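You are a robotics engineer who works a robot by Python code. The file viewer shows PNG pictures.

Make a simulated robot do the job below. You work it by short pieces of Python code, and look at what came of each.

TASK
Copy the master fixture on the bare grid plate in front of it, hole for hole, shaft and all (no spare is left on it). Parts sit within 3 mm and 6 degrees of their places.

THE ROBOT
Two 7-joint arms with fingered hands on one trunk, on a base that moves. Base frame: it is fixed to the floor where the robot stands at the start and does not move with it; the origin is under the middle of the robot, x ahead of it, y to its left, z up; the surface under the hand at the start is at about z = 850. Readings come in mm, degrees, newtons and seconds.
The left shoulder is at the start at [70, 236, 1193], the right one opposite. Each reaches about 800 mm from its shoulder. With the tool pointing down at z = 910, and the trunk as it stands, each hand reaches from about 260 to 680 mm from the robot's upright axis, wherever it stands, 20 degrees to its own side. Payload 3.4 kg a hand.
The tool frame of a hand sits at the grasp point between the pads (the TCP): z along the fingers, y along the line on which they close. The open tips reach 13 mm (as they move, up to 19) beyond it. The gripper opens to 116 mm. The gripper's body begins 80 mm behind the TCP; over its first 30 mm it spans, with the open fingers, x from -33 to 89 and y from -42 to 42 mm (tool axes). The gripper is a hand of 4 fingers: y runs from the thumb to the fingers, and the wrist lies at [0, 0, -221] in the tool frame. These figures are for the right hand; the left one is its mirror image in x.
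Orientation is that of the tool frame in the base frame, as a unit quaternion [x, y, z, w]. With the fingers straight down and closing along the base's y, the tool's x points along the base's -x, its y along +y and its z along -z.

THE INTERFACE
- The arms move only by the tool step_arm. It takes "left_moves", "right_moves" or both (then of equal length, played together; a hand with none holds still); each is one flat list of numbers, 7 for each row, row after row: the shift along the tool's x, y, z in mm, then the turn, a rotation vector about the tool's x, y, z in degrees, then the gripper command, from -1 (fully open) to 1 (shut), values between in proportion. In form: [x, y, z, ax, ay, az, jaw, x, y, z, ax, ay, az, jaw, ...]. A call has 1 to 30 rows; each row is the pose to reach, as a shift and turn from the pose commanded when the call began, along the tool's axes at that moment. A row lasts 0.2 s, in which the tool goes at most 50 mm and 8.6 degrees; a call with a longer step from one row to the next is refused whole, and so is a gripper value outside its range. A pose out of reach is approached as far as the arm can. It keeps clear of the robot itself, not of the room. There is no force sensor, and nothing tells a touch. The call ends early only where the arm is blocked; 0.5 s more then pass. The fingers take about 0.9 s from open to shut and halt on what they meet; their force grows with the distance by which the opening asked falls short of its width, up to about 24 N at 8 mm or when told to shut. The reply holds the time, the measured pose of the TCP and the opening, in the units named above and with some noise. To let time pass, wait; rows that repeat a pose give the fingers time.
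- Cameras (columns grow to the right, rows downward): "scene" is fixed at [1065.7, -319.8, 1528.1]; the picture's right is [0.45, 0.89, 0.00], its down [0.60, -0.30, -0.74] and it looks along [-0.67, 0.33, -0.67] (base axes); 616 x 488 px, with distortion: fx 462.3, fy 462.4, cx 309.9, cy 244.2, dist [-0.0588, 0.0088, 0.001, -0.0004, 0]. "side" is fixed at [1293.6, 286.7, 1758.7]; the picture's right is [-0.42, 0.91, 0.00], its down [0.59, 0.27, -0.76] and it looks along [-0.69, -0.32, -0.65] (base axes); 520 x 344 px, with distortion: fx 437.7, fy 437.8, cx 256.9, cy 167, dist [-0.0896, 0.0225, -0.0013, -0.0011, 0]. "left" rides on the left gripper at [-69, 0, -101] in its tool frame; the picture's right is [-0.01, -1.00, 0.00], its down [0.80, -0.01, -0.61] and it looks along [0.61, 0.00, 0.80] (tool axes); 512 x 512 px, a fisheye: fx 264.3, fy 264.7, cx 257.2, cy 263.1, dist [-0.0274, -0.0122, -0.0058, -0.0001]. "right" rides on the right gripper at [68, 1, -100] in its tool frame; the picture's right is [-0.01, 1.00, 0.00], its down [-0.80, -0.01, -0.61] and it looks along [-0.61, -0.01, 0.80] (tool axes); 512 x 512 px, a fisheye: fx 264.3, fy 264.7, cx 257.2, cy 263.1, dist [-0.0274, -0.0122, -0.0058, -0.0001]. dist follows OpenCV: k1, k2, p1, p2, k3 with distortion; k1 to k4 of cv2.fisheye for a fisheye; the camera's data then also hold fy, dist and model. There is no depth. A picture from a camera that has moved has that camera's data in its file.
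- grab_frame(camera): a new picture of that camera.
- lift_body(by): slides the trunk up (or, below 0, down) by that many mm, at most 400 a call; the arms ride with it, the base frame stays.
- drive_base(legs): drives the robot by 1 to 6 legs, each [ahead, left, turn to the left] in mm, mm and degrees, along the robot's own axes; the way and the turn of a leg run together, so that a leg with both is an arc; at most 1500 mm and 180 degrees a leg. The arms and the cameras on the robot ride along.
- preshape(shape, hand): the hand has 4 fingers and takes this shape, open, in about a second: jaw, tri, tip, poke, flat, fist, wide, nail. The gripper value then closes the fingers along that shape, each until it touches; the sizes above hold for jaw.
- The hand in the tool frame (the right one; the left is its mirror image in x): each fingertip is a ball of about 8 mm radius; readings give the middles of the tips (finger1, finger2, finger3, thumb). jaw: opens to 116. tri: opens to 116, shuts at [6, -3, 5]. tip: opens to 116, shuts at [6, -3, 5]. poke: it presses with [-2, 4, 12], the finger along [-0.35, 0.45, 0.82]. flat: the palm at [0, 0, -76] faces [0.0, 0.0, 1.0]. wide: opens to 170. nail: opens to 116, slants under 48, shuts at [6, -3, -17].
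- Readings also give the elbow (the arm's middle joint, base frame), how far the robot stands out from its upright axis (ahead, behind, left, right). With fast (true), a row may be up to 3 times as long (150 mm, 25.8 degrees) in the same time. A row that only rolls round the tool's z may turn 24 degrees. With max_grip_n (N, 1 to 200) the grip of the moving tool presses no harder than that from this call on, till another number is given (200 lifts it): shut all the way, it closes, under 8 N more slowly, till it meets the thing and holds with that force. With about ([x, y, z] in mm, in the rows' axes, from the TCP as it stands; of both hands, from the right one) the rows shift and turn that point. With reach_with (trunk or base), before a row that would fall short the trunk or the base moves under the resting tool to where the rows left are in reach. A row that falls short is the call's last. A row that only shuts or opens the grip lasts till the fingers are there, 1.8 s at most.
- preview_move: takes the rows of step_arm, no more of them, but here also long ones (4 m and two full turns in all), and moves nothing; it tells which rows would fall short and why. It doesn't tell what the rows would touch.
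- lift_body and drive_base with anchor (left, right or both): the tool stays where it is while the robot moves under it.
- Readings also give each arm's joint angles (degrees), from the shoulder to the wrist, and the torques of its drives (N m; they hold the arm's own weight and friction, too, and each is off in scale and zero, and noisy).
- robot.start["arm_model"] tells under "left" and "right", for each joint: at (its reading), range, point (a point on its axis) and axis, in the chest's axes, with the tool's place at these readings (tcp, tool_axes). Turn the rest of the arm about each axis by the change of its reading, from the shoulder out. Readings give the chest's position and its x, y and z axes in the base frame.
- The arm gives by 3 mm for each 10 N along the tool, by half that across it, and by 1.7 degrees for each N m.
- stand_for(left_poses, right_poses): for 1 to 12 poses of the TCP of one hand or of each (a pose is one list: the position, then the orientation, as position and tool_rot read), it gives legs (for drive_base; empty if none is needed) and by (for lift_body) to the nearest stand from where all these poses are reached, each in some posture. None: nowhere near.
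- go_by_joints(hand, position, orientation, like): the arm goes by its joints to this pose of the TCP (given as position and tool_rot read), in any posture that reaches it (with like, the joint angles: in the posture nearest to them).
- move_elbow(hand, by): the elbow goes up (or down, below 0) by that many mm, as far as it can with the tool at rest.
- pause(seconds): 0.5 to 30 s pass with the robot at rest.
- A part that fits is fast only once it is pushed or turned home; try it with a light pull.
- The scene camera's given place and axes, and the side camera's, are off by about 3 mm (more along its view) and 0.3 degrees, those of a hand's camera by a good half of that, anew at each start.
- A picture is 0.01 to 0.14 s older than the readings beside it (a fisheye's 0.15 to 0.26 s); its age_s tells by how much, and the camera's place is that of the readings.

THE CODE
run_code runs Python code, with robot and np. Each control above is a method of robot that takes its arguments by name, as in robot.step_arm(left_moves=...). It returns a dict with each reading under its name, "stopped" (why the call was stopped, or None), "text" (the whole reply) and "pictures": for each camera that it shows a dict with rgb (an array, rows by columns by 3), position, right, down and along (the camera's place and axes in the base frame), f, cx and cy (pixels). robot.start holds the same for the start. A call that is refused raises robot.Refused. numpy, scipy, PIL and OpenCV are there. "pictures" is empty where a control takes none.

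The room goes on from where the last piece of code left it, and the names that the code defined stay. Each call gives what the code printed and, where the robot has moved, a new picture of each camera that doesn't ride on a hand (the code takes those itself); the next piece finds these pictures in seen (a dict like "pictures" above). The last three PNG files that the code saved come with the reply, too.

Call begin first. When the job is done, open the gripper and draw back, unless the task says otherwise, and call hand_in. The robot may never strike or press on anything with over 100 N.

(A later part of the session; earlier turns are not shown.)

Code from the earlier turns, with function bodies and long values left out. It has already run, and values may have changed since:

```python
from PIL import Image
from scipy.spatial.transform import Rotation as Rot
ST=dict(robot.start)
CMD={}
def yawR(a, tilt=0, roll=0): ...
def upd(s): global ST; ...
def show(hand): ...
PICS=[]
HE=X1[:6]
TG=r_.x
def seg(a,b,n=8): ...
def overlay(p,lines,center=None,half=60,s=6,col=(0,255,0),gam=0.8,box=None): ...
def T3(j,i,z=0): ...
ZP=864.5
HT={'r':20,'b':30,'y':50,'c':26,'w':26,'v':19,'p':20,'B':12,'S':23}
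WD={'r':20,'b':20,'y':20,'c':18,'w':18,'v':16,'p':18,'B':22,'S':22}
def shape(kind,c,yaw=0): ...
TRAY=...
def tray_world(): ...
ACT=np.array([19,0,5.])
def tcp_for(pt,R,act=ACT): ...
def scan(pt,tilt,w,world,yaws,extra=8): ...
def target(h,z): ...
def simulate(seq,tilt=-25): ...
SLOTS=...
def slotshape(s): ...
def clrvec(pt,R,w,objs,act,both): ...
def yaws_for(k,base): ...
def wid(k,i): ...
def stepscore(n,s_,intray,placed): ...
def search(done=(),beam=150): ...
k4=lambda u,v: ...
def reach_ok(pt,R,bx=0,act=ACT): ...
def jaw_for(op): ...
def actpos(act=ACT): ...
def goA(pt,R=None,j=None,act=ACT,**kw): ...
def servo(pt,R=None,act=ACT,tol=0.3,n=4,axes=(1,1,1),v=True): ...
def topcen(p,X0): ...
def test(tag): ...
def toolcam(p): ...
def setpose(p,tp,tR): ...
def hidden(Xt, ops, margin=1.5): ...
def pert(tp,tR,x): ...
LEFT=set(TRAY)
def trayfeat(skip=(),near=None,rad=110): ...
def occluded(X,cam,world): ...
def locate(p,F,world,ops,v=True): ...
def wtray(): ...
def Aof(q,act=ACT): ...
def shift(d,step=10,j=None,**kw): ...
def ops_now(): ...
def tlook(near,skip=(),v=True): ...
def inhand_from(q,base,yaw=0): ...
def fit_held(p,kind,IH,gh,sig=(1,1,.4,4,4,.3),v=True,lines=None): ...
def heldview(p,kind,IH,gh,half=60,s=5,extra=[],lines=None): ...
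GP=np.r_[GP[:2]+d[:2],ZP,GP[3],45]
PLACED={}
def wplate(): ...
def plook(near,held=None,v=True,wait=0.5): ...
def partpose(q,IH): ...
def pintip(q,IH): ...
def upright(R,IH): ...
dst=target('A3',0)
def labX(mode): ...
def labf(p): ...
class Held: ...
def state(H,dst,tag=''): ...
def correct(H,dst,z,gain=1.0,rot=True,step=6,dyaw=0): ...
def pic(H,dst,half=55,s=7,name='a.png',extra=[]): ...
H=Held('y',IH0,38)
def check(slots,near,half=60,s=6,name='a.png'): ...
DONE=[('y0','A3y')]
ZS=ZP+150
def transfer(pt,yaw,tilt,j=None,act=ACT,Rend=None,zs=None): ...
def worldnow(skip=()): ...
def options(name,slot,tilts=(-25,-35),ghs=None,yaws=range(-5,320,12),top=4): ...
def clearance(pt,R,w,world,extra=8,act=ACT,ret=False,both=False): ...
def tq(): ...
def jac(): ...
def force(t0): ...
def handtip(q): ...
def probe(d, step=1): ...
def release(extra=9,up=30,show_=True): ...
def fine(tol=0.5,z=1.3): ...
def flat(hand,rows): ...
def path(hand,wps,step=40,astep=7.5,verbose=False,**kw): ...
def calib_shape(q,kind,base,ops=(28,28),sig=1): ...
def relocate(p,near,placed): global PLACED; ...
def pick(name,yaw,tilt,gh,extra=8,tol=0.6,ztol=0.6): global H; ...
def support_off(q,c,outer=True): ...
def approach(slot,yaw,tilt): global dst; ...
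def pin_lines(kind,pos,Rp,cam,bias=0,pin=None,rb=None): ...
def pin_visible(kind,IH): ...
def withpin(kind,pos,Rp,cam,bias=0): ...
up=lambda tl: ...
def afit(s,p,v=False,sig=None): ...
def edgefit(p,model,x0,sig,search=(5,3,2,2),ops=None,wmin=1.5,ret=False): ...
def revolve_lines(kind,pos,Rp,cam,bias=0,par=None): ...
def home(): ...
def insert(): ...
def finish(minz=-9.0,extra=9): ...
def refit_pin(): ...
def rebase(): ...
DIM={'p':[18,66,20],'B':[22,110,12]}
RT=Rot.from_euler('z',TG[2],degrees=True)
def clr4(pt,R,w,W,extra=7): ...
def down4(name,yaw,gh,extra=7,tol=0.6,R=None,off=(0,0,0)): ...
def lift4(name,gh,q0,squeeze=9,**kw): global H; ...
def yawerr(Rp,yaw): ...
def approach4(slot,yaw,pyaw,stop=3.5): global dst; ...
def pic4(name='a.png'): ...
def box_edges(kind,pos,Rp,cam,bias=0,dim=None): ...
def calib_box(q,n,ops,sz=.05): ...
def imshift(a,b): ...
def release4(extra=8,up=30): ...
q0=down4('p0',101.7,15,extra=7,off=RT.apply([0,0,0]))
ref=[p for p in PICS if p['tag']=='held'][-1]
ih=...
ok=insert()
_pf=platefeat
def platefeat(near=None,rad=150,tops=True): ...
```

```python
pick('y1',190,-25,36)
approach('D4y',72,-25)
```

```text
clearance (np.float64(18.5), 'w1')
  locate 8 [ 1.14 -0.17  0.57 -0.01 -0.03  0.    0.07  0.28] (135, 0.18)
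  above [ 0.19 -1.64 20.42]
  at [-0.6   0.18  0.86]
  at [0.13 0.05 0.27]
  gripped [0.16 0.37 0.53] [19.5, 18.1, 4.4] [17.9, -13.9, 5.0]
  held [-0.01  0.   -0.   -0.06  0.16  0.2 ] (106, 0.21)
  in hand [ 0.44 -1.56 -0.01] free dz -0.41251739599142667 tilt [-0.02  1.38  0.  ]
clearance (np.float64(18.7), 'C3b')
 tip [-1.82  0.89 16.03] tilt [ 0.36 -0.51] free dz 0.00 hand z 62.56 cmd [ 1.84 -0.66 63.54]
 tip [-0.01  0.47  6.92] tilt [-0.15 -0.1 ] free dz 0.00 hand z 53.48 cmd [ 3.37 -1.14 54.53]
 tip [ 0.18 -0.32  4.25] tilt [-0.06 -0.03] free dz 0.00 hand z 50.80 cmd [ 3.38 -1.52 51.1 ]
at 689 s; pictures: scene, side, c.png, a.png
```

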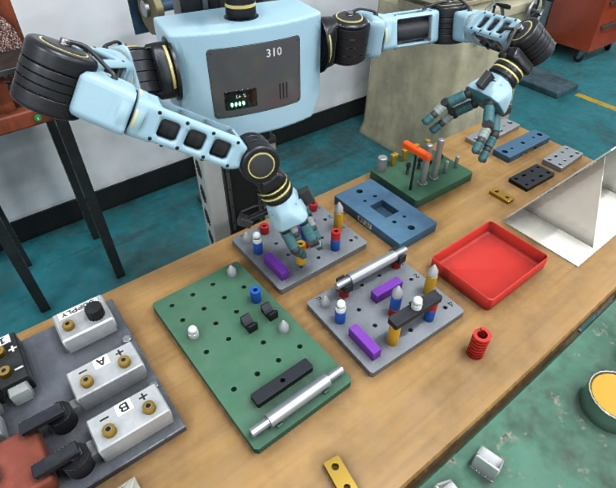

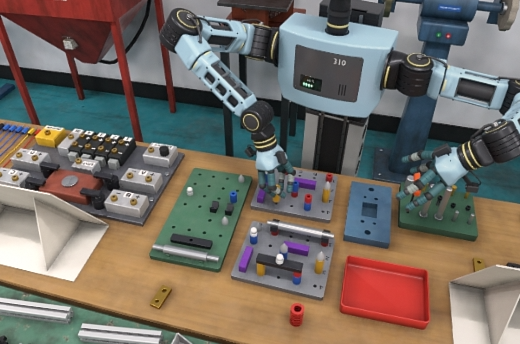

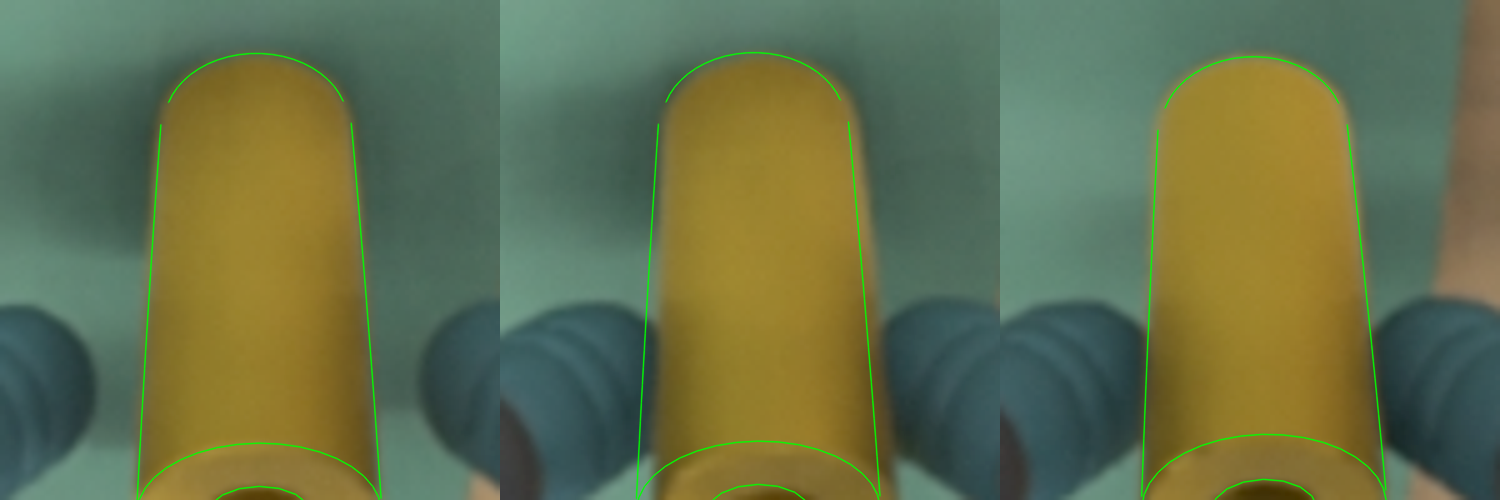

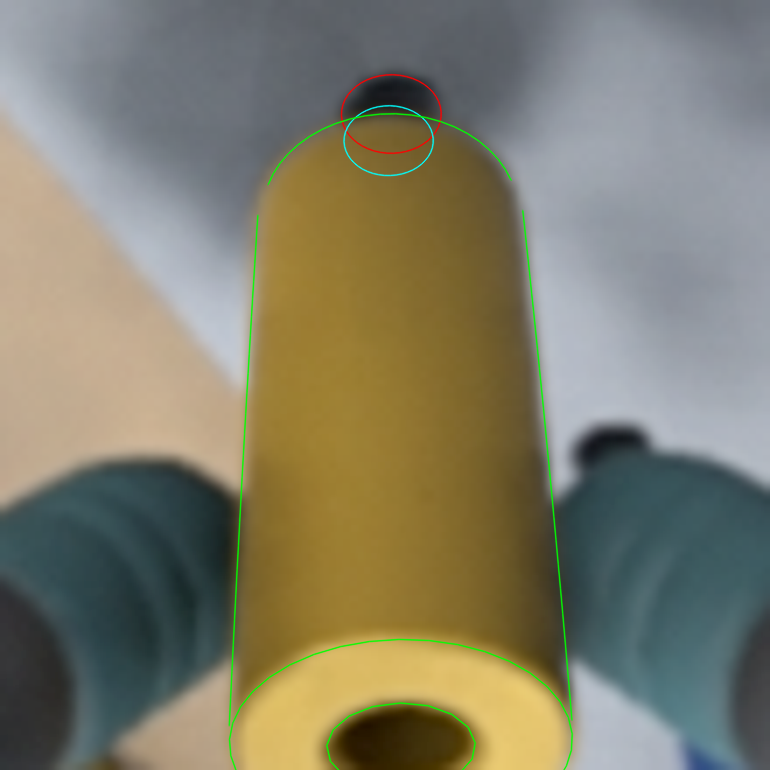

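```python
finish(); options('c3','C3c',ghs=[11.8],tilts=(-27,))
```

```text
tip [ 0.77 -0.17  1.6 ] tilt [-0.03 -0.02] free dz 0.00 hand z 48.16 cmd [ 3.25 -1.29 48.15]
 tip [0.57 0.37 0.19] tilt [-0.15 -0.12] free dz 0.00 hand z 46.75 cmd [ 2.79 -1.19 47.85]
 tip [ 0.28 -0.76  1.14] tilt [-0.15 -0.12] free dz 0.00 hand z 47.70 cmd [ 2.44 -1.41 48.96]
 tip [ 0.02 -0.2   1.57] tilt [-0.16 -0.12] free dz 0.00 hand z 48.12 cmd [ 2.28 -0.96 49.12]
  depth [-0.53  0.02 -1.8 ] force [ 0.7   0.74 -1.58] shift in hand px [0. 0.]
  depth [ 0.22  0.02 -3.45] force [ 0.43  0.08 -0.29] shift in hand px [-0.25  0.25]
  depth [ 0.48 -0.4  -7.85] force [ 0.88  0.61 -1.57] shift in hand px [-0.5   0.25]
  depth [-0.49 -0.32 -9.82] force [ 1.02  0.37 -0.52] shift in hand px [-0.25  0.25]
  depth [ -0.66   0.08 -10.21] force [ 0.78 -0.12  0.7 ] shift in hand px [-0.25  0.75]
  depth [ -0.22  -0.27 -11.73] force [0.46 0.47 1.99] shift in hand px [0.25 4.  ]
  locate 10 [-1.02 -1.13  0.8  -0.01 -0.03  0.02  0.06 -0.06] (122, 0.21)
  held [-0.02  0.14 -0.3  -0.04  0.35  0.03] (128, 0.28)
seat [-0.17  0.13 -0.3 ]
c3 C3c -27 11.8 pick 19:17 31:12 7:12 -5:8 43:7 139:4 55:2 235:2 223:2 211:2
c3 C3c -27 11.8 put  187:30 115:29 199:29 259:29 127:28 271:28 175:27 247:27 211:26 139:26
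at 704 s; pictures: scene, side, a.png, b.png
```

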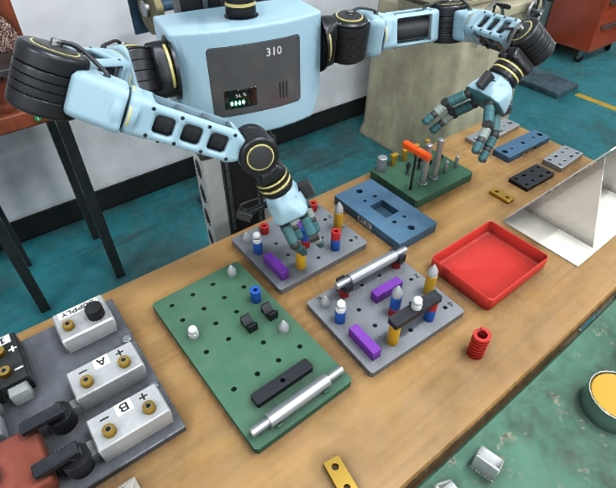

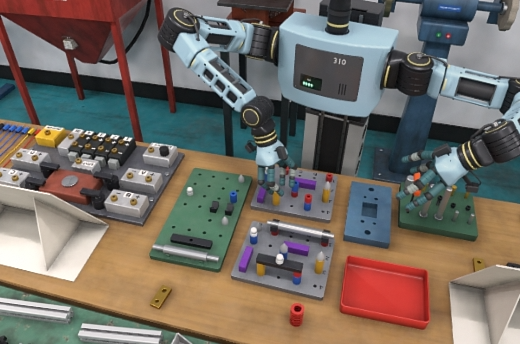

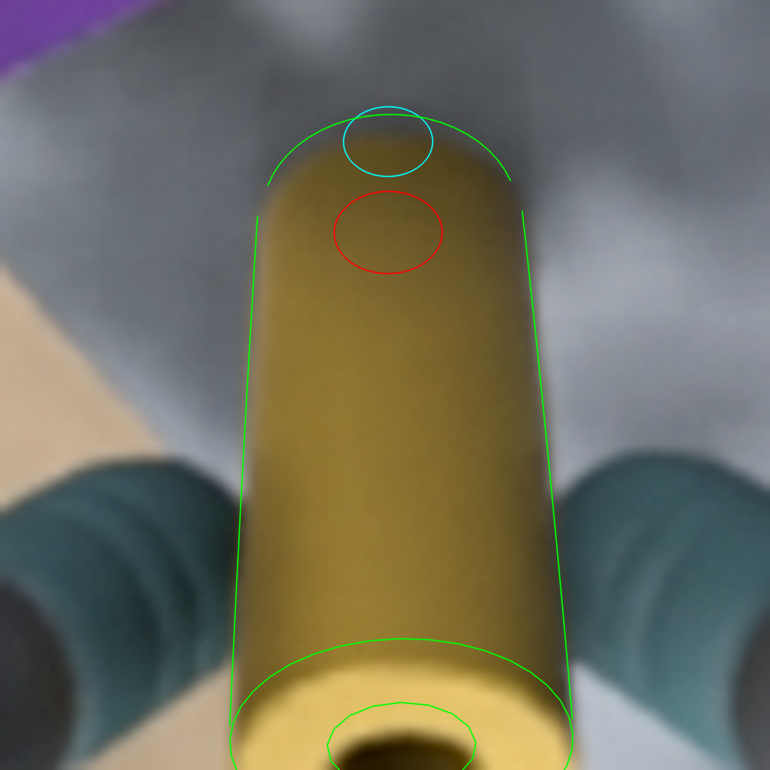

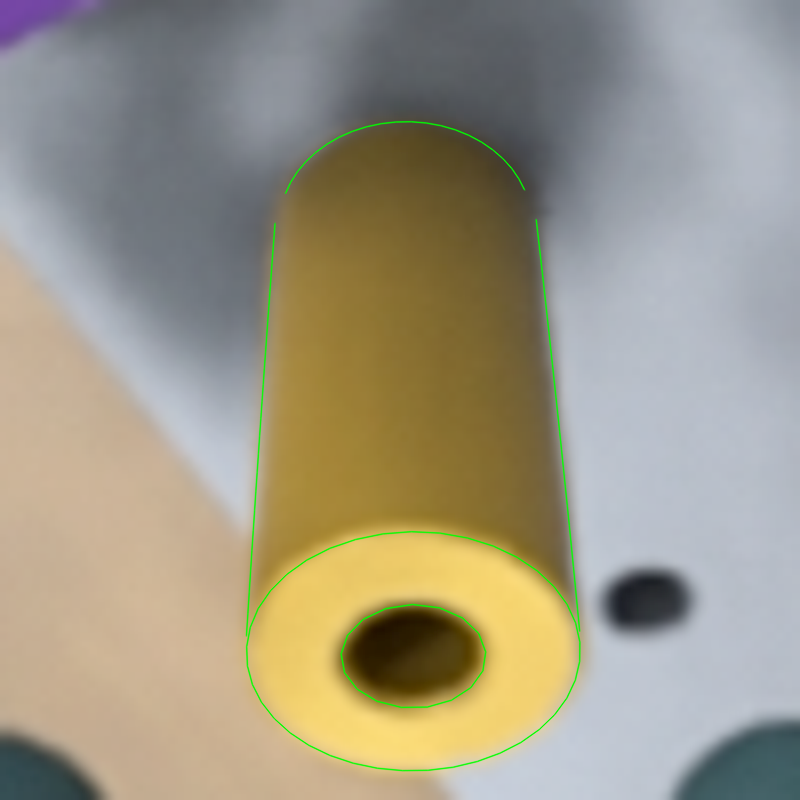

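```python
pick('c3',20,-27,11.8,ztol=0.7); refit_pin()
approach('C3c',187,-27)
```

```text
clearance (np.float64(16.8), 'v0')
  locate 5 [-0.52 -0.97  0.4  -0.01  0.01 -0.   -0.16  0.44] (45, 0.16)
  above [ 0.76  0.82 20.43]
c {'rb': 8.57, 'rs': 8.92, 'ch': 12.67, 'zt': 25.28, 'rt': 1.49, 'rs2': 8.38} [-0.03  0.09] (60, 0.21)
  at [ 0.39 -0.01  0.69]
c {'rb': 8.54, 'rs': 8.92, 'ch': 12.61, 'zt': 25.47, 'rt': 1.6, 'rs2': 8.28} [-0.01  0.09] (58, 0.26)
  gripped [ 0.56 -0.02  0.74] [18.4, 14.6, 4.9] [18.1, -12.6, 3.7]
  held [ 0.07  0.03 -0.    0.2  -0.31 -0.08] (52, 0.3)
  in hand [-0.82  0.1  -0.02] free dz -0.3242448518932659 tilt [ 0.47 -1.52  0.  ]
  held [-0.01 -0.01 -0.    0.04 -0.19 -0.07] (67, 0.2)
[-0.83  0.07 -0.02] [ 0.57 -1.62  0.  ]
clearance (np.float64(30.3), 'B4r')
 tip [ 1.72  1.79 16.35] tilt [ 0.07 -0.03] free dz 0.00 hand z 38.88 cmd [-1.35  0.39 39.52]
  support off [0.28 0.06 0.21] (52, 0.24)
 tip [-0.3  -0.45  6.1 ] tilt [0.12 0.03] free dz 0.00 hand z 28.62 cmd [-3.1  -1.39 30.16]
 tip [-0.07  0.34  4.23] tilt [0.12 0.3 ] free dz 0.00 hand z 26.75 cmd [-2.86 -1.03 27.56]
at 727 s; pictures: scene, side, c.png, a.png
```

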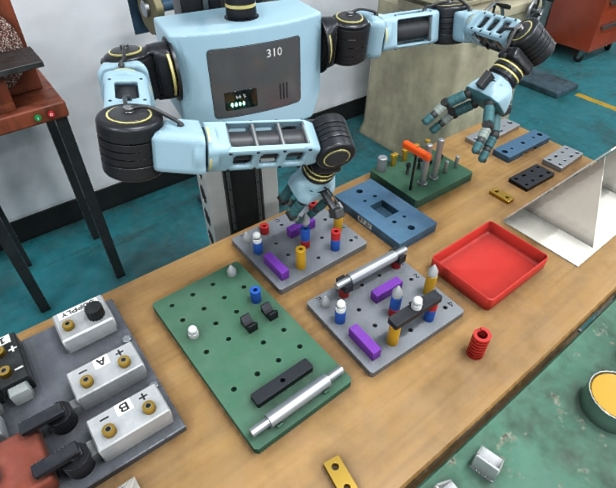

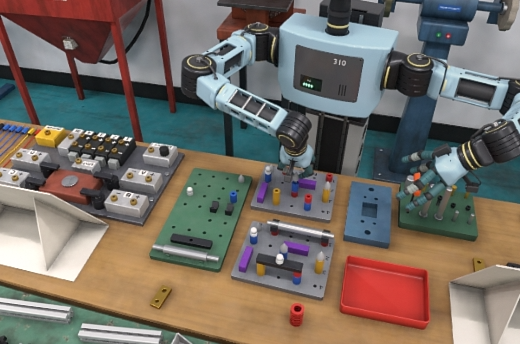

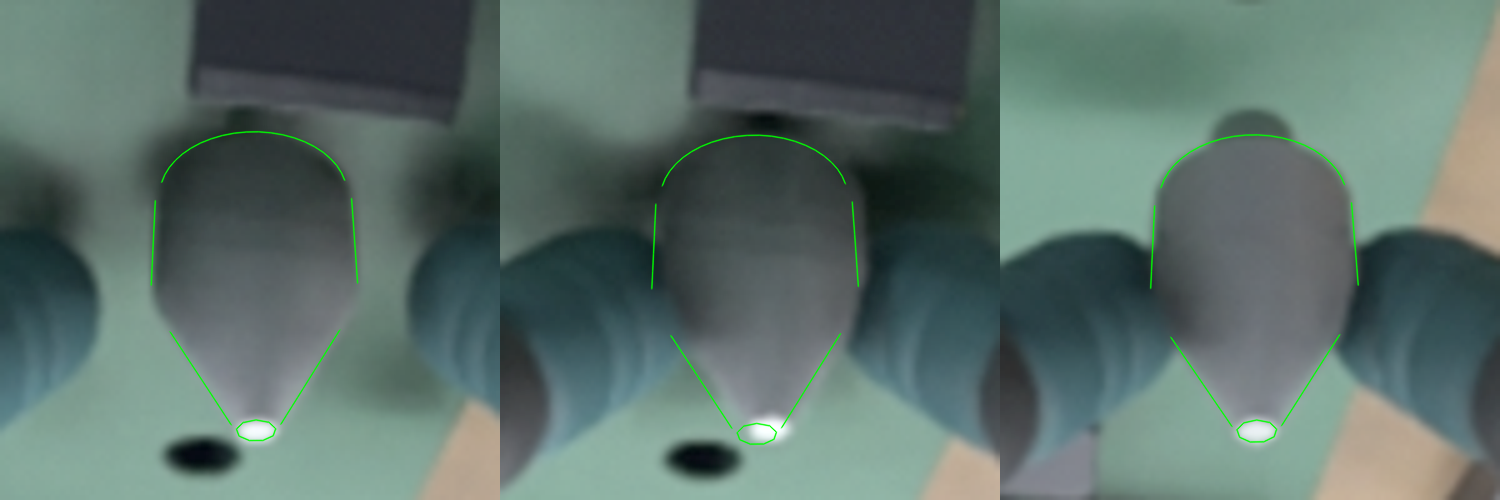

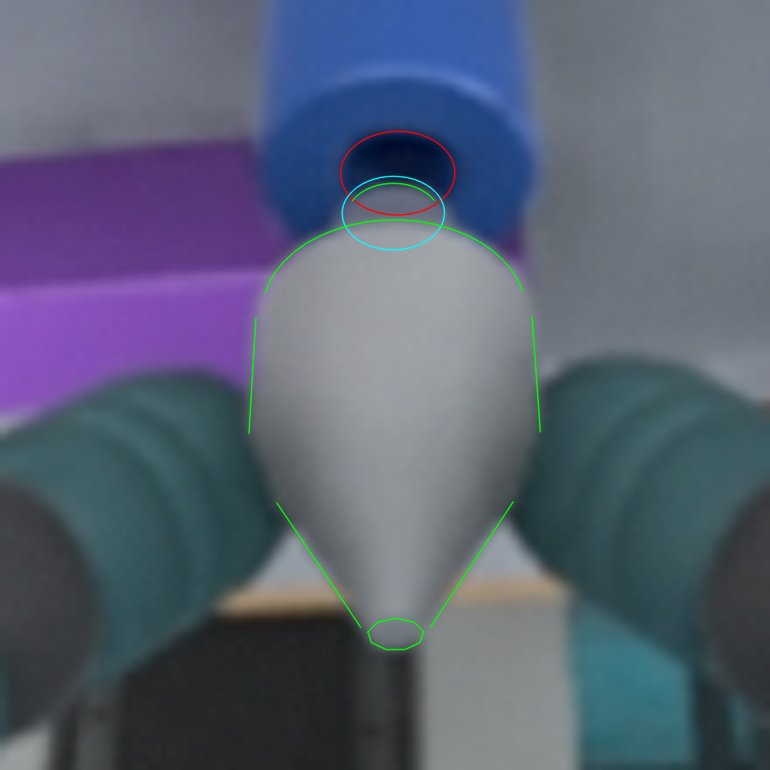

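```python
finish()
```

```text
tip [-0.02  0.24  1.15] tilt [ 0.16 -0.26] free dz 0.00 hand z 23.67 cmd [-2.81 -1.26 24.64]
  depth [-0.24 -0.04 -0.98] force [-0.01  0.1  -0.18] shift in hand px [0. 1.]
  depth [-0.82 -1.06 -3.78] force [ 0.01  0.17 -0.36] shift in hand px [-0.25  2.25]
  depth [-1.51  0.04 -7.51] force [-0.16  0.19 -0.23] shift in hand px [1.   5.25]
  depth [ -0.9  -0.8 -10.3] force [ 0.13  0.07 -0.02] shift in hand px [0.   7.75]
  depth [ -0.88  -0.71 -10.89] force [-0.22  0.24  2.36] shift in hand px [0.  8.5]
  depth [ -1.32  -0.86 -11.18] force [0.4  0.57 4.69] shift in hand px [0.   8.75]
  locate 16 [ 2.57 -0.42  0.11 -0.01 -0.06  0.05  0.1  -0.05] (222, 0.2)
  held [-0.14 -0.14  0.28  0.09  0.19  0.01] (67, 0.21)
seat [-0.18 -0.12  0.28]
at 742 s; pictures: scene, side, a.png, b.png
```

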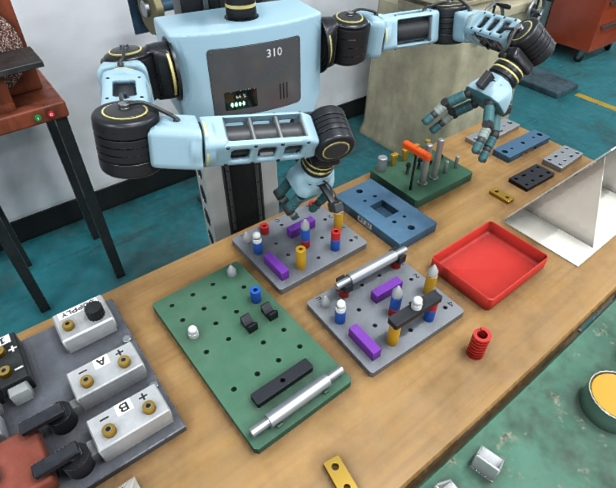

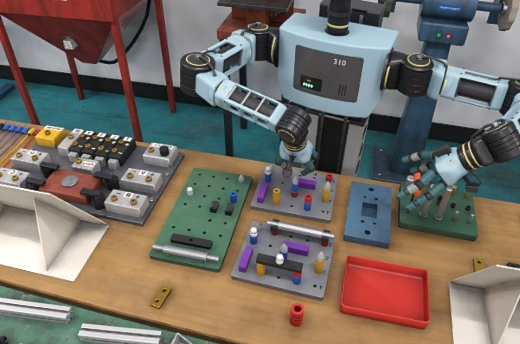

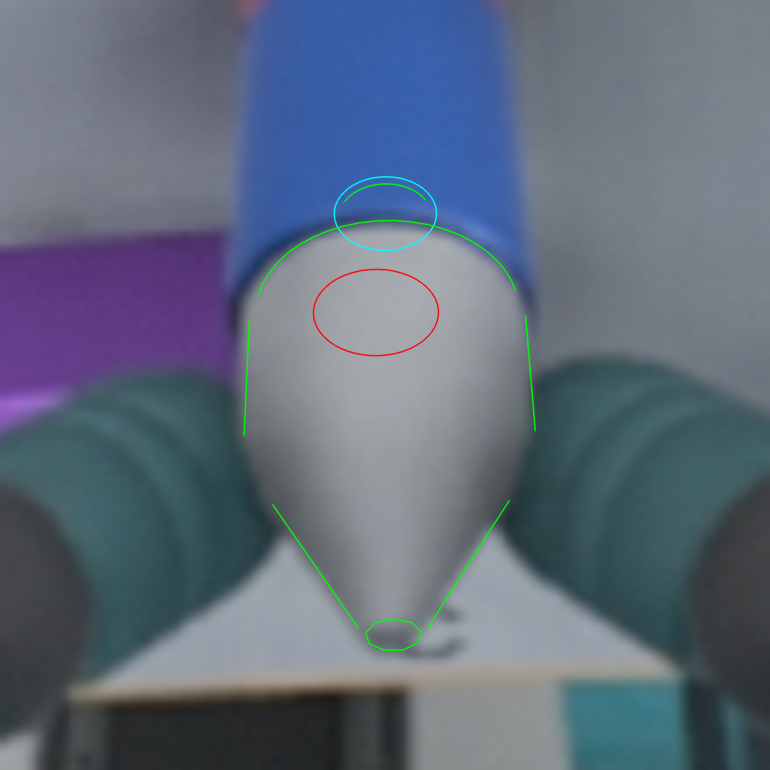

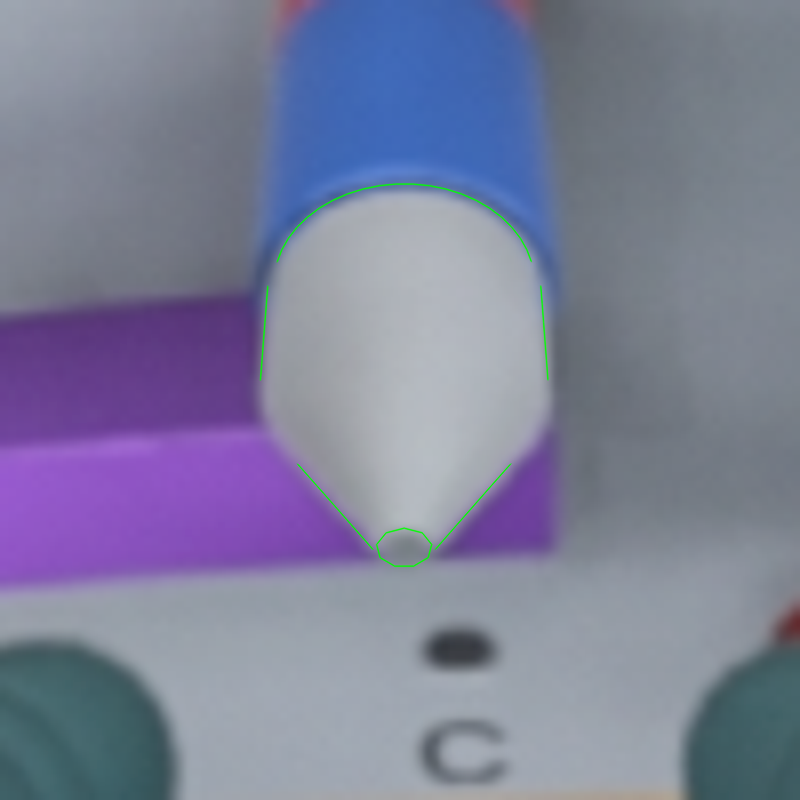

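```python
transfer(np.array([560,-150,ZS]),250,-20,jaw_for(38),zs=ZS+12)
upd(robot.drive_base(legs=[[-70,0,0]])); rebase(); BX=10; print(ST['robot x, y, heading'],ST['chest position'])
q=tlook(T3(2,1)); CMD['right']=(q['tool'][0],CMD['right'][1])
VP=dict(L=30,W=16,H=19,Hc=7,fl=2.5)
def v_all(P_,bias=0):
    L,W,H_,Hc,fl=P_['L']/2+bias,P_['W']/2+bias,P_['H'],P_['Hc'],P_['fl']; out=[]
    def sg_(a,b,n): a=np.array(a,float); b=np.array(b,float); u=(b-a)/np.linalg.norm(b-a); return seg(a+u*1.2,b-u*1.2,n)
    for s in(1,-1):
        for t in(1,-1):
            out+=[sg_([0,s*W,Hc],[t*(L-fl),s*W,H_],10),sg_([t*L,s*W,0],[t*L,s*W,H_],9)]
        out+=[sg_([s*L,-W,H_],[s*L,W,H_],10),sg_([-L,s*W,0.2],[L,s*W,0.2],16),sg_([s*L,-W,0.2],[s*L,W,0.2],10)]
    return out
def v_inside(X,P_,m=0.5):
    top=np.minimum(P_['H'],P_['Hc']+np.abs(X[...,0])*(P_['H']-P_['Hc'])/(P_['L']/2-P_['fl']))
    return (np.abs(X[...,0])<P_['L']/2-m)&(np.abs(X[...,1])<P_['W']/2-m)&(X[...,2]>m)&(X[...,2]<top-m)
VMASK=None
def v_setmask(pos,Rp,cam):
    global VMASK
    cl=Rp.inv().apply(cam-pos); VMASK=[]
    for Ln in v_all(VP):
        d=cl-Ln; d/=np.linalg.norm(d,axis=1)[:,None]; t=np.arange(0.5,40,0.5)
        vis=~v_inside(Ln[:,None]+t[None,:,None]*d[:,None],VP,0.1).any(1)
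        # silhouette only: the ray must also leave the block behind the edge
        sil=~v_inside(Ln[:,None]-t[None,:,None]*d[:,None],VP,0.6).any(1)
        VMASK.append(vis&sil)
def vfit_lines(kind,pos,Rp,cam,bias=0,par=None):
    M=Rp.as_matrix(); return [pos+Ln[m]@M.T for Ln,m in zip(v_all(par or VP,bias),VMASK) if m.sum()>2]
def calib_v(q,base,yaw,ops,sig=1):
    ih=inhand_from(q,base,yaw); v_setmask(*ih,HE[:3]); names=list(VP); x0=np.array([VP[n] for n in names],float)
    x,info=edgefit(q,lambda x:vfit_lines('v',ih[0]+ih[1].apply([x[5],x[6],0]),ih[1]*Rot.from_euler('z',x[7],degrees=True),HE[:3],par=dict(zip(names,x))),np.r_[x0,0,0,0],[sig]*5+[.3,.3,2],ops=ops,search=(3,2,2,2))
    print('v',x,info); return x
src=T3(*TRAY['v1']); ims=[]
for yw in(281.7,):
    transfer(src+[0,0,45],yw,-22); q=tlook(src); x=calib_v(q,src,TG[2],ops_now())
    ims.append(overlay(q,vfit_lines('v',src,RT,q['position']),src+[0,0,10],50,8,gam=.55))
Image.fromarray(np.hstack(ims)).save('a.png')
```

```text
[8.4, 0.6, 0.4] [14.6, 1.6, 1190.9]
  locate 14 [-0.48  0.34  2.03  0.01 -0.04 -0.04 -0.18  0.24] (254, 0.14)
  locate 11 [-0.2   2.06  0.35  0.04 -0.02  0.04  0.05  0.43] (186, 0.17)
v [29.84 16.92 19.28  6.92  2.52 -0.12  0.18  0.08] (74, 0.12)
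at 751 s; pictures: scene, side, a.png
```

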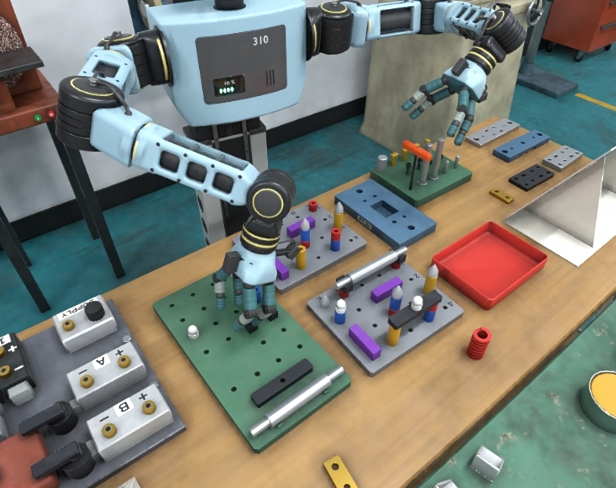

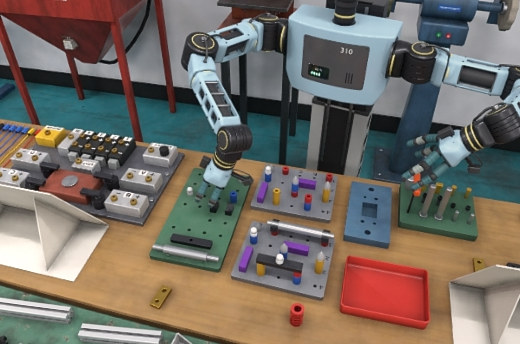

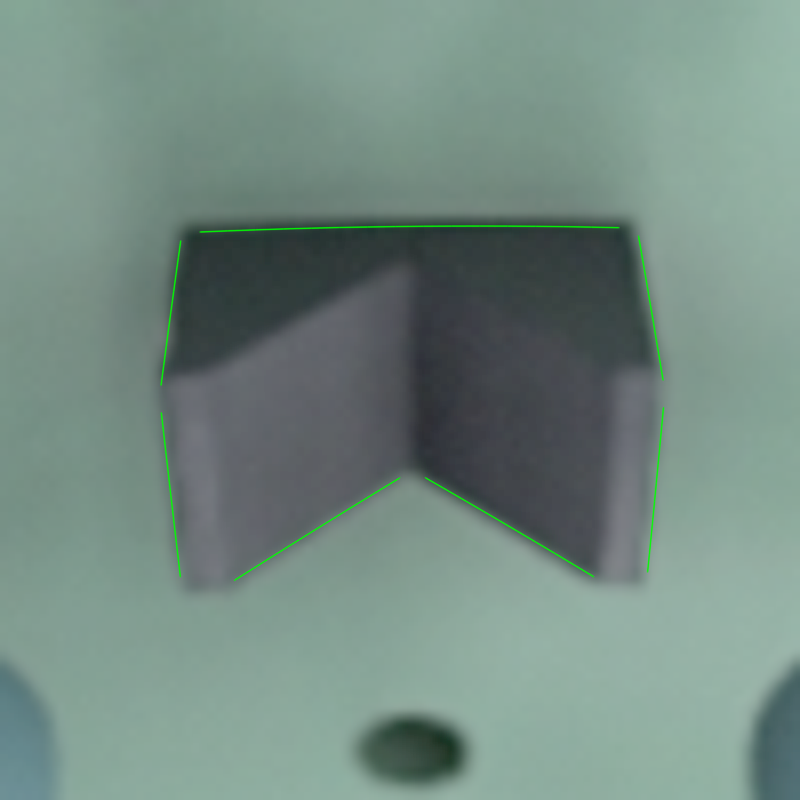

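```python
VP=dict(L=29.85,W=17,H=19.3,Hc=6.9,fl=2.5); WD['v']=30
Rn=yawR(281.7,-22).inv()*RT; v_setmask(ACT-Rn.apply([0,0,12]),Rn,HE[:3])
ZS0=ZS; ZS=ZP+40
pick('v1',281.7,-22,12.2); ZS=ZS0
for s_,hh in(('A1v','A1'),('D1v','D1')):
    for tl in(-15,-22):
        print(s_,tl,[(y,)+clearance(target(hh,32),yawR(y,tl),16 if i%2==0 else 30,worldnow([hh+'r'])) for i,y in enumerate((10.5,100.5,190.5,280.5))])
```

```text
clearance (np.float64(15.9), 'b0')
  locate 11 [ 0.29 -0.49  0.57  0.06 -0.01  0.04  0.02  0.42] (186, 0.19)
  above [ 0.46  0.68 12.54]
  at [0.04 0.04 1.48]
  at [0.34 0.58 0.63]
  at [ 0.53 -0.35  0.1 ]
  gripped [ 0.41 -0.33  0.16] [18.8, 21.0, 5.3] [18.7, -20.1, 4.5]
  held [ 0.01 -0.02 -0.   -0.12  0.21 -0.13 -0.15] (56, 0.17)
  in hand [ 1.09  0.3  -0.02] free dz -0.5295580977200125 tilt [-0.21  0.96  0.07]
A1v -15 [(10.5, np.float64(16.3), 'BC2p'), (100.5, np.float64(26.6), 'A3c'), (190.5, np.float64(20.0), 'A3c'), (280.5, np.float64(13.5), 'BC2p')]
A1v -22 [(10.5, np.float64(20.0), 'BC2p'), (100.5, np.float64(27.7), 'A3c'), (190.5, np.float64(9.1), 'A3c'), (280.5, np.float64(17.5), 'BC2p')]
D1v -15 [(10.5, np.float64(3.7), 'E2w'), (100.5, np.float64(13.5), 'BC2p'), (190.5, np.float64(13.7), 'E1c'), (280.5, np.float64(-0.7), 'E2w')]
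D1v -22 [(10.5, np.float64(6.5), 'E2w'), (100.5, np.float64(16.8), 'E2w'), (190.5, np.float64(13.6), 'E1c'), (280.5, np.float64(1.7), 'E2w')]
at 763 s; pictures: scene, side, c.png
```

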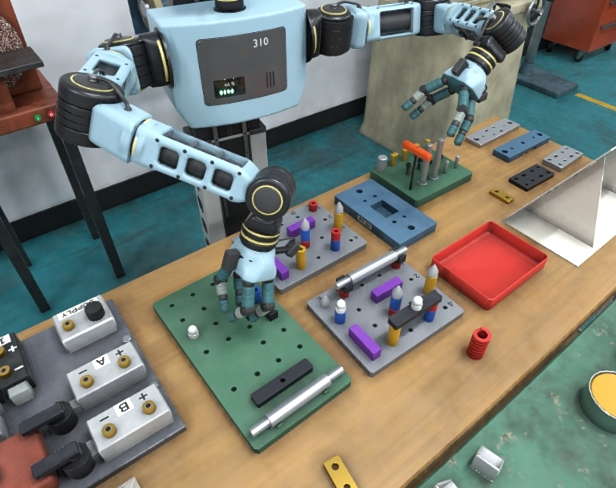

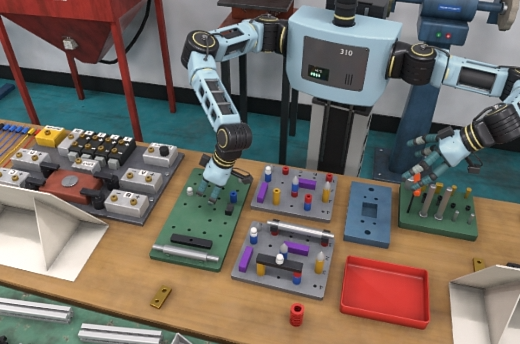

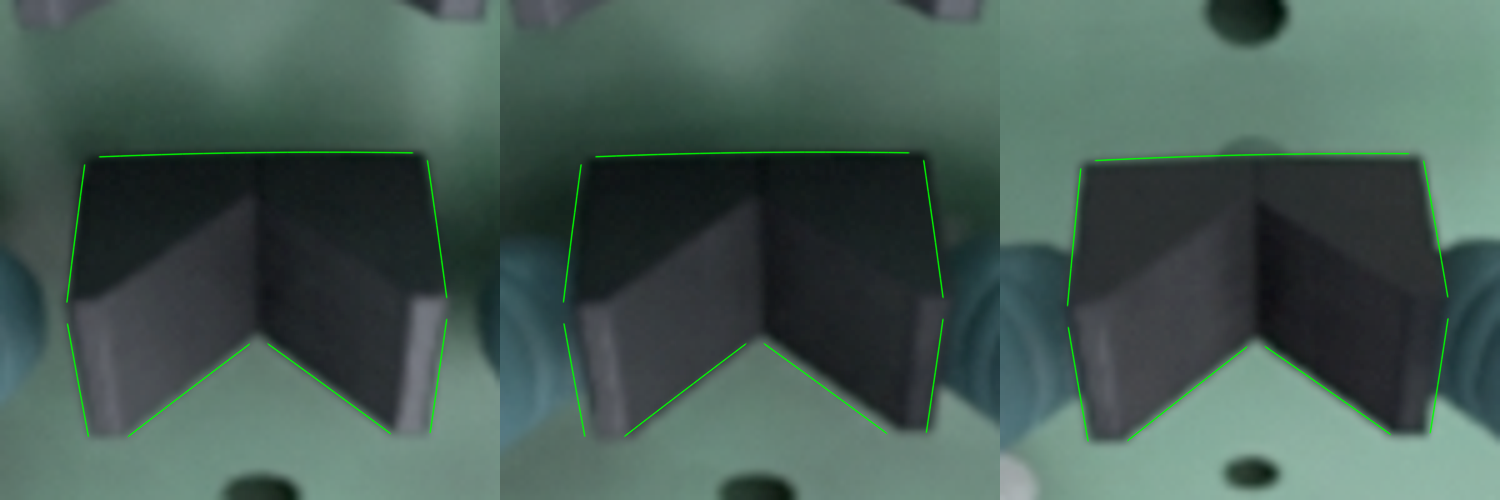

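```python
H.rs=0.4
approach('A1v',100.5,-22); print('yaw err',yawerr(H.Rp,GP[3]))
```

```text
clearance (np.float64(27.8), 'A3c')
 tip [ 0.81 -0.65 15.17] tilt [0.04 0.1 ] free dz 0.00 hand z 37.53 cmd [ 0.61  0.84 39.36]
  support off [ 0.22 -0.35  0.23] (50, 0.23)
 tip [ 0.4  -0.41  7.85] tilt [-0.09  0.17] free dz 0.00 hand z 30.21 cmd [-0.21  1.45 31.19]
 tip [0.16 0.23 4.12] tilt [-0.    0.09] free dz 0.00 hand z 26.48 cmd [-0.53  1.78 26.83]
yaw err 0.036050439412036894
at 773 s; pictures: scene, side, a.png
```

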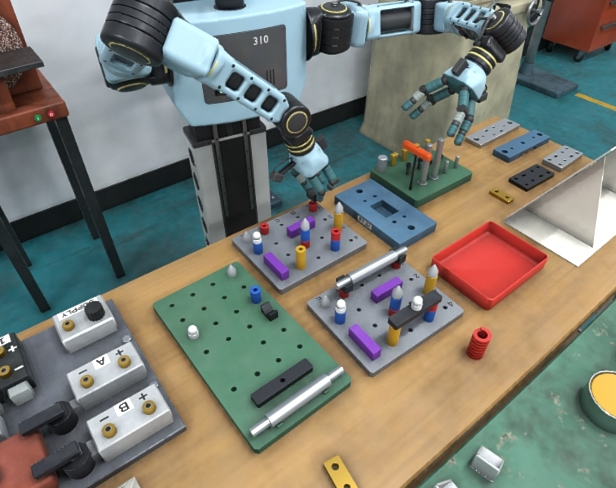

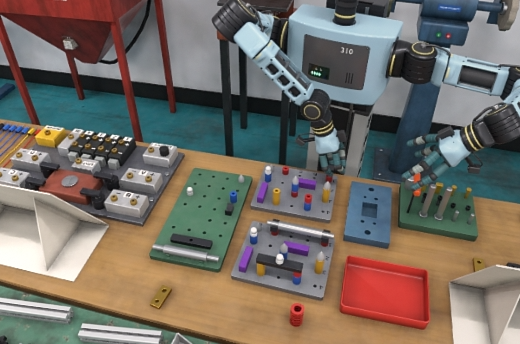

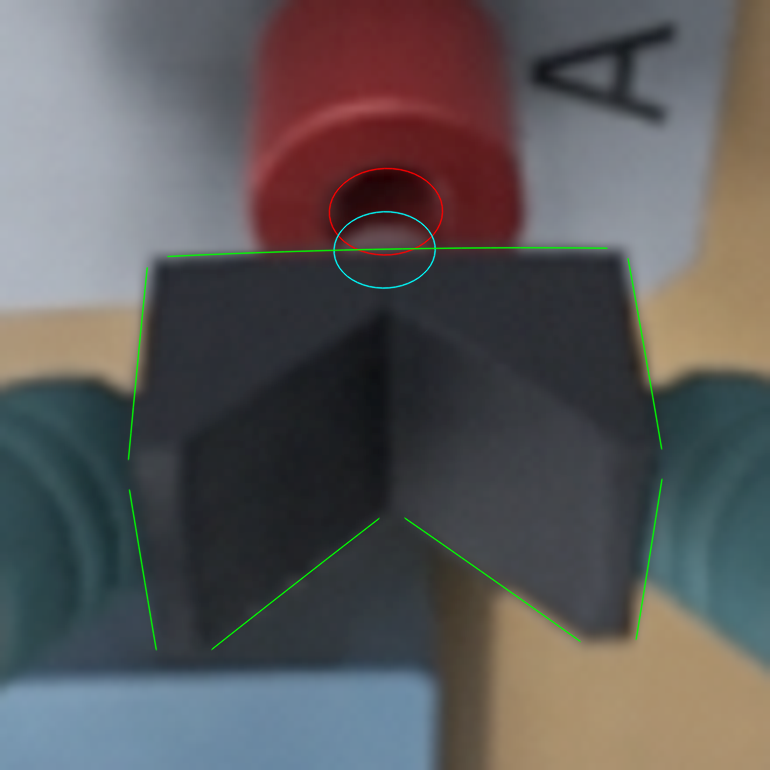

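```python
def check_v(slot,name='b.png',q=None):
    b=PLACED[slot]; q=q or plook(b); ih=inhand_from(q,b,GP[3]); v_setmask(*ih,HE[:3])
    ih2=fit_held(q,'v',ih,10,sig=(.7,.7,1,.4,.4,.3,5),lines=vfit_lines); pb,Rp=partpose(q,ih2); print(slot,'seat',pb-b,'yaw err',yawerr(Rp,GP[3]))
    Image.fromarray(overlay(q,vfit_lines('v',b,Rot.from_euler('z',GP[3],degrees=True),q['position']),b+[0,0,8],50,8,gam=.6)).save(name)
def release_v():
    shift([0,0,1.2]); path('right',[(None,None,jaw_for(WD['v']+9))]); PLACED[H.slot]=dst; DONE.append((H.name,H.slot)); shift([0,0,30],10); check_v(H.slot)
fine(); ok=insert()
if ok and handtip(H.q)[2]<-9: release_v()
```

```text
tip [ 0.3  -0.1   0.95] tilt [-0.    0.08] free dz 0.00 hand z 23.31 cmd [-0.64  1.62 24.01]
  depth [ 0.44 -0.18 -1.49] force [-0.23 -0.02  0.11] shift in hand px [0.  0.5]
  depth [ 0.5  -0.27 -3.76] force [ 0.1   0.23 -0.26] shift in hand px [-0.5   1.25]
  depth [ 0.18 -0.53 -7.53] force [ 0.14  0.48 -0.78] shift in hand px [ 2.25 -7.25]
  depth [-0.15  0.08 -9.83] force [-0.01  0.15  1.86] shift in hand px [ 1.75 -7.5 ]
  depth [  0.11   0.01 -10.3 ] force [-0.36  0.09  4.2 ] shift in hand px [ 2.25 -7.  ]
  locate 10 [ 0.12 -1.07  0.88 -0.   -0.01 -0.    0.    0.09] (68, 0.19)
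  held [-0.6   0.06 -0.17  0.03 -0.02 -0.1  -0.22] (72, 0.17)
A1v seat [-0.6  -0.04 -0.17] yaw err -0.2153306769468628
at 786 s; pictures: scene, side, a.png, b.png
```

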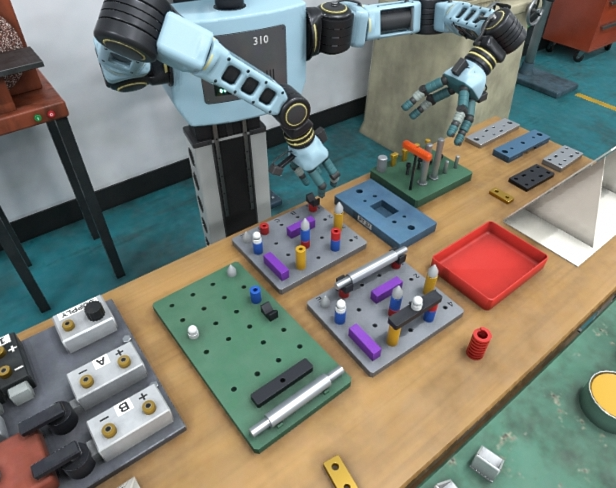

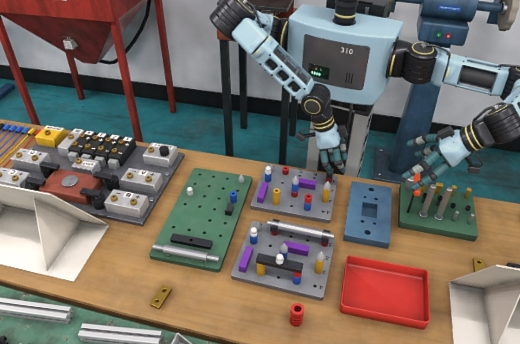

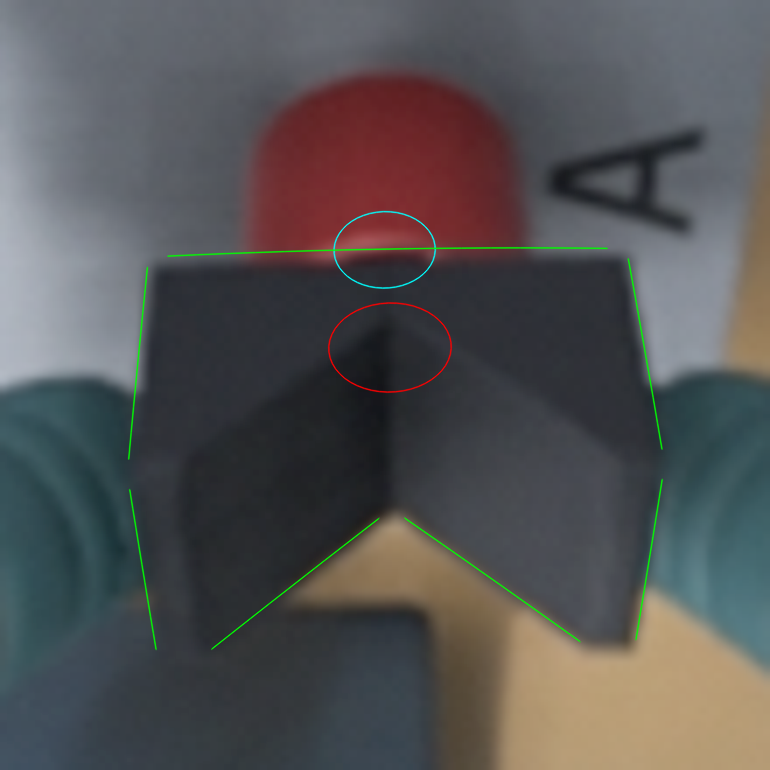

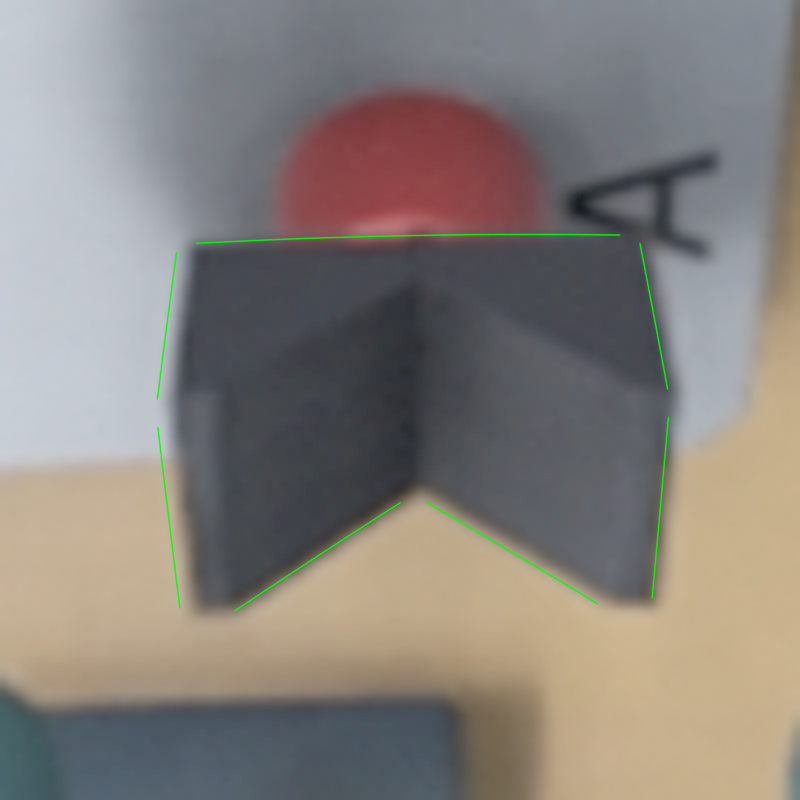

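```python
transfer(np.array([470,-130,ZS]),60,-20,jaw_for(26),zs=ZS+12); print(ST['right_elbow'])
if ST['right_elbow'][2]>1270: upd(robot.move_elbow(hand='right',by=-(ST['right_elbow'][2]-1240))); print(ST['right_elbow']); show('right')
WD['v']=17
Rn=yawR(11.7,-20).inv()*RT; v_setmask(ACT-Rn.apply([0,0,11.7]),Rn,HE[:3])
pick('v0',11.7,-20,11.5,ztol=0.7)
```

```text
[254.6, -413.2, 1305.6]
[263.1, -432.0, 1246.5]
right pos [ 476.9 -116.6 1024.3] err [-1.17 -0.58 -1.4 ] rot err [ 0.07 -0.03 -0.15] open 25.8 q [109.1, 51.5, -103.7, 113.8, -78.9, 66.5, 90.7]
clearance (np.float64(27.8), 'b0')
  locate 10 [-0.25 -1.26 -0.09 -0.01  0.01  0.   -0.01  0.4 ] (137, 0.19)
  above [-0.4  -0.11 12.88]
  at [-0.68 -0.48  1.05]
  at [0.22 0.28 0.78]
  at [ 0.54 -0.42  0.34]
  gripped [-0.57 -0.05  1.64] [18.5, 12.9, 4.0] [19.2, -13.0, 3.8]
  held [ 0.    0.02 -0.    0.1   0.02 -0.01  0.13] (13, 0.04)
  in hand [-0.42 -0.95 -0.03] free dz -0.023160682315632813 tilt [2.2  0.13 1.41]
at 803 s; pictures: scene, side, c.png
```

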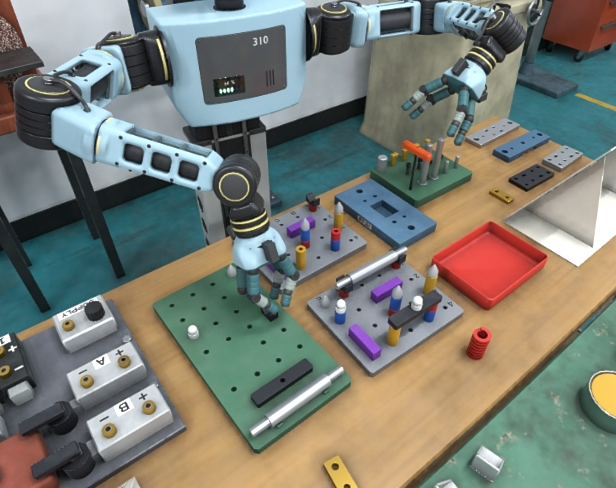

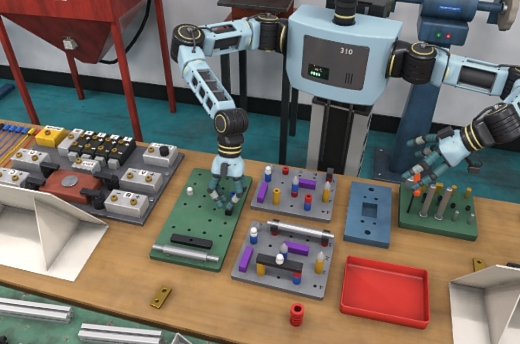

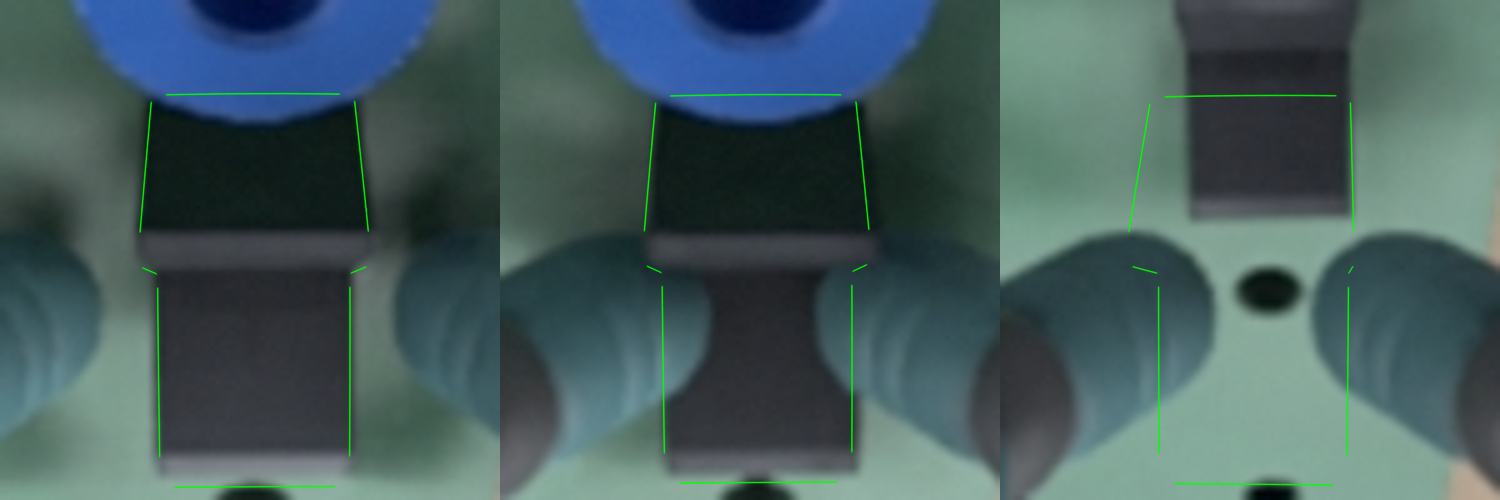

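```python
LEFT.add('v0'); path('right',[(None,None,jaw_for(27))]); src=T3(*TRAY['v0'])
q=tlook(src); VP=dict(L=29.5,W=17.5,H=18,Hc=6,fl=2.5); x=calib_v(q,src,TG[2],ops_now())
VP.update(dict(zip(VP,x[:5]))); print(VP)
Image.fromarray(overlay(q,vfit_lines('v',src+RT.apply([x[5],x[6],0]),RT*Rot.from_euler('z',x[7],degrees=True),q['position']),src+[0,0,10],45,9,gam=.55)).save('a.png')
a=src+RT.apply([10,0,11.5]); print(clearance(a,yawR(11.7,-20),17,worldnow(['v0'])))
d=target('D1',31.5)+Rot.from_euler('z',GP[3],degrees=True).apply([-10,0,0]); print(clearance(d,yawR(190.5,-20),17,worldnow(['D1r'])))
```

```text
locate 10 [-1.1  -1.43  0.37  0.   -0.    0.01 -0.08  0.41] (134, 0.22)
v [29.22 17.79 18.89  6.41  2.34  0.27 -0.15  0.81] (78, 0.1)
{'L': np.float64(29.219326916801812), 'W': np.float64(17.786887660434147), 'H': np.float64(18.887754619828982), 'Hc': np.float64(6.410606101781278), 'fl': np.float64(2.3359514752255306)}
(np.float64(36.3), 'b0')
(np.float64(13.9), 'E1c')
at 805 s; pictures: scene, side, a.png
```

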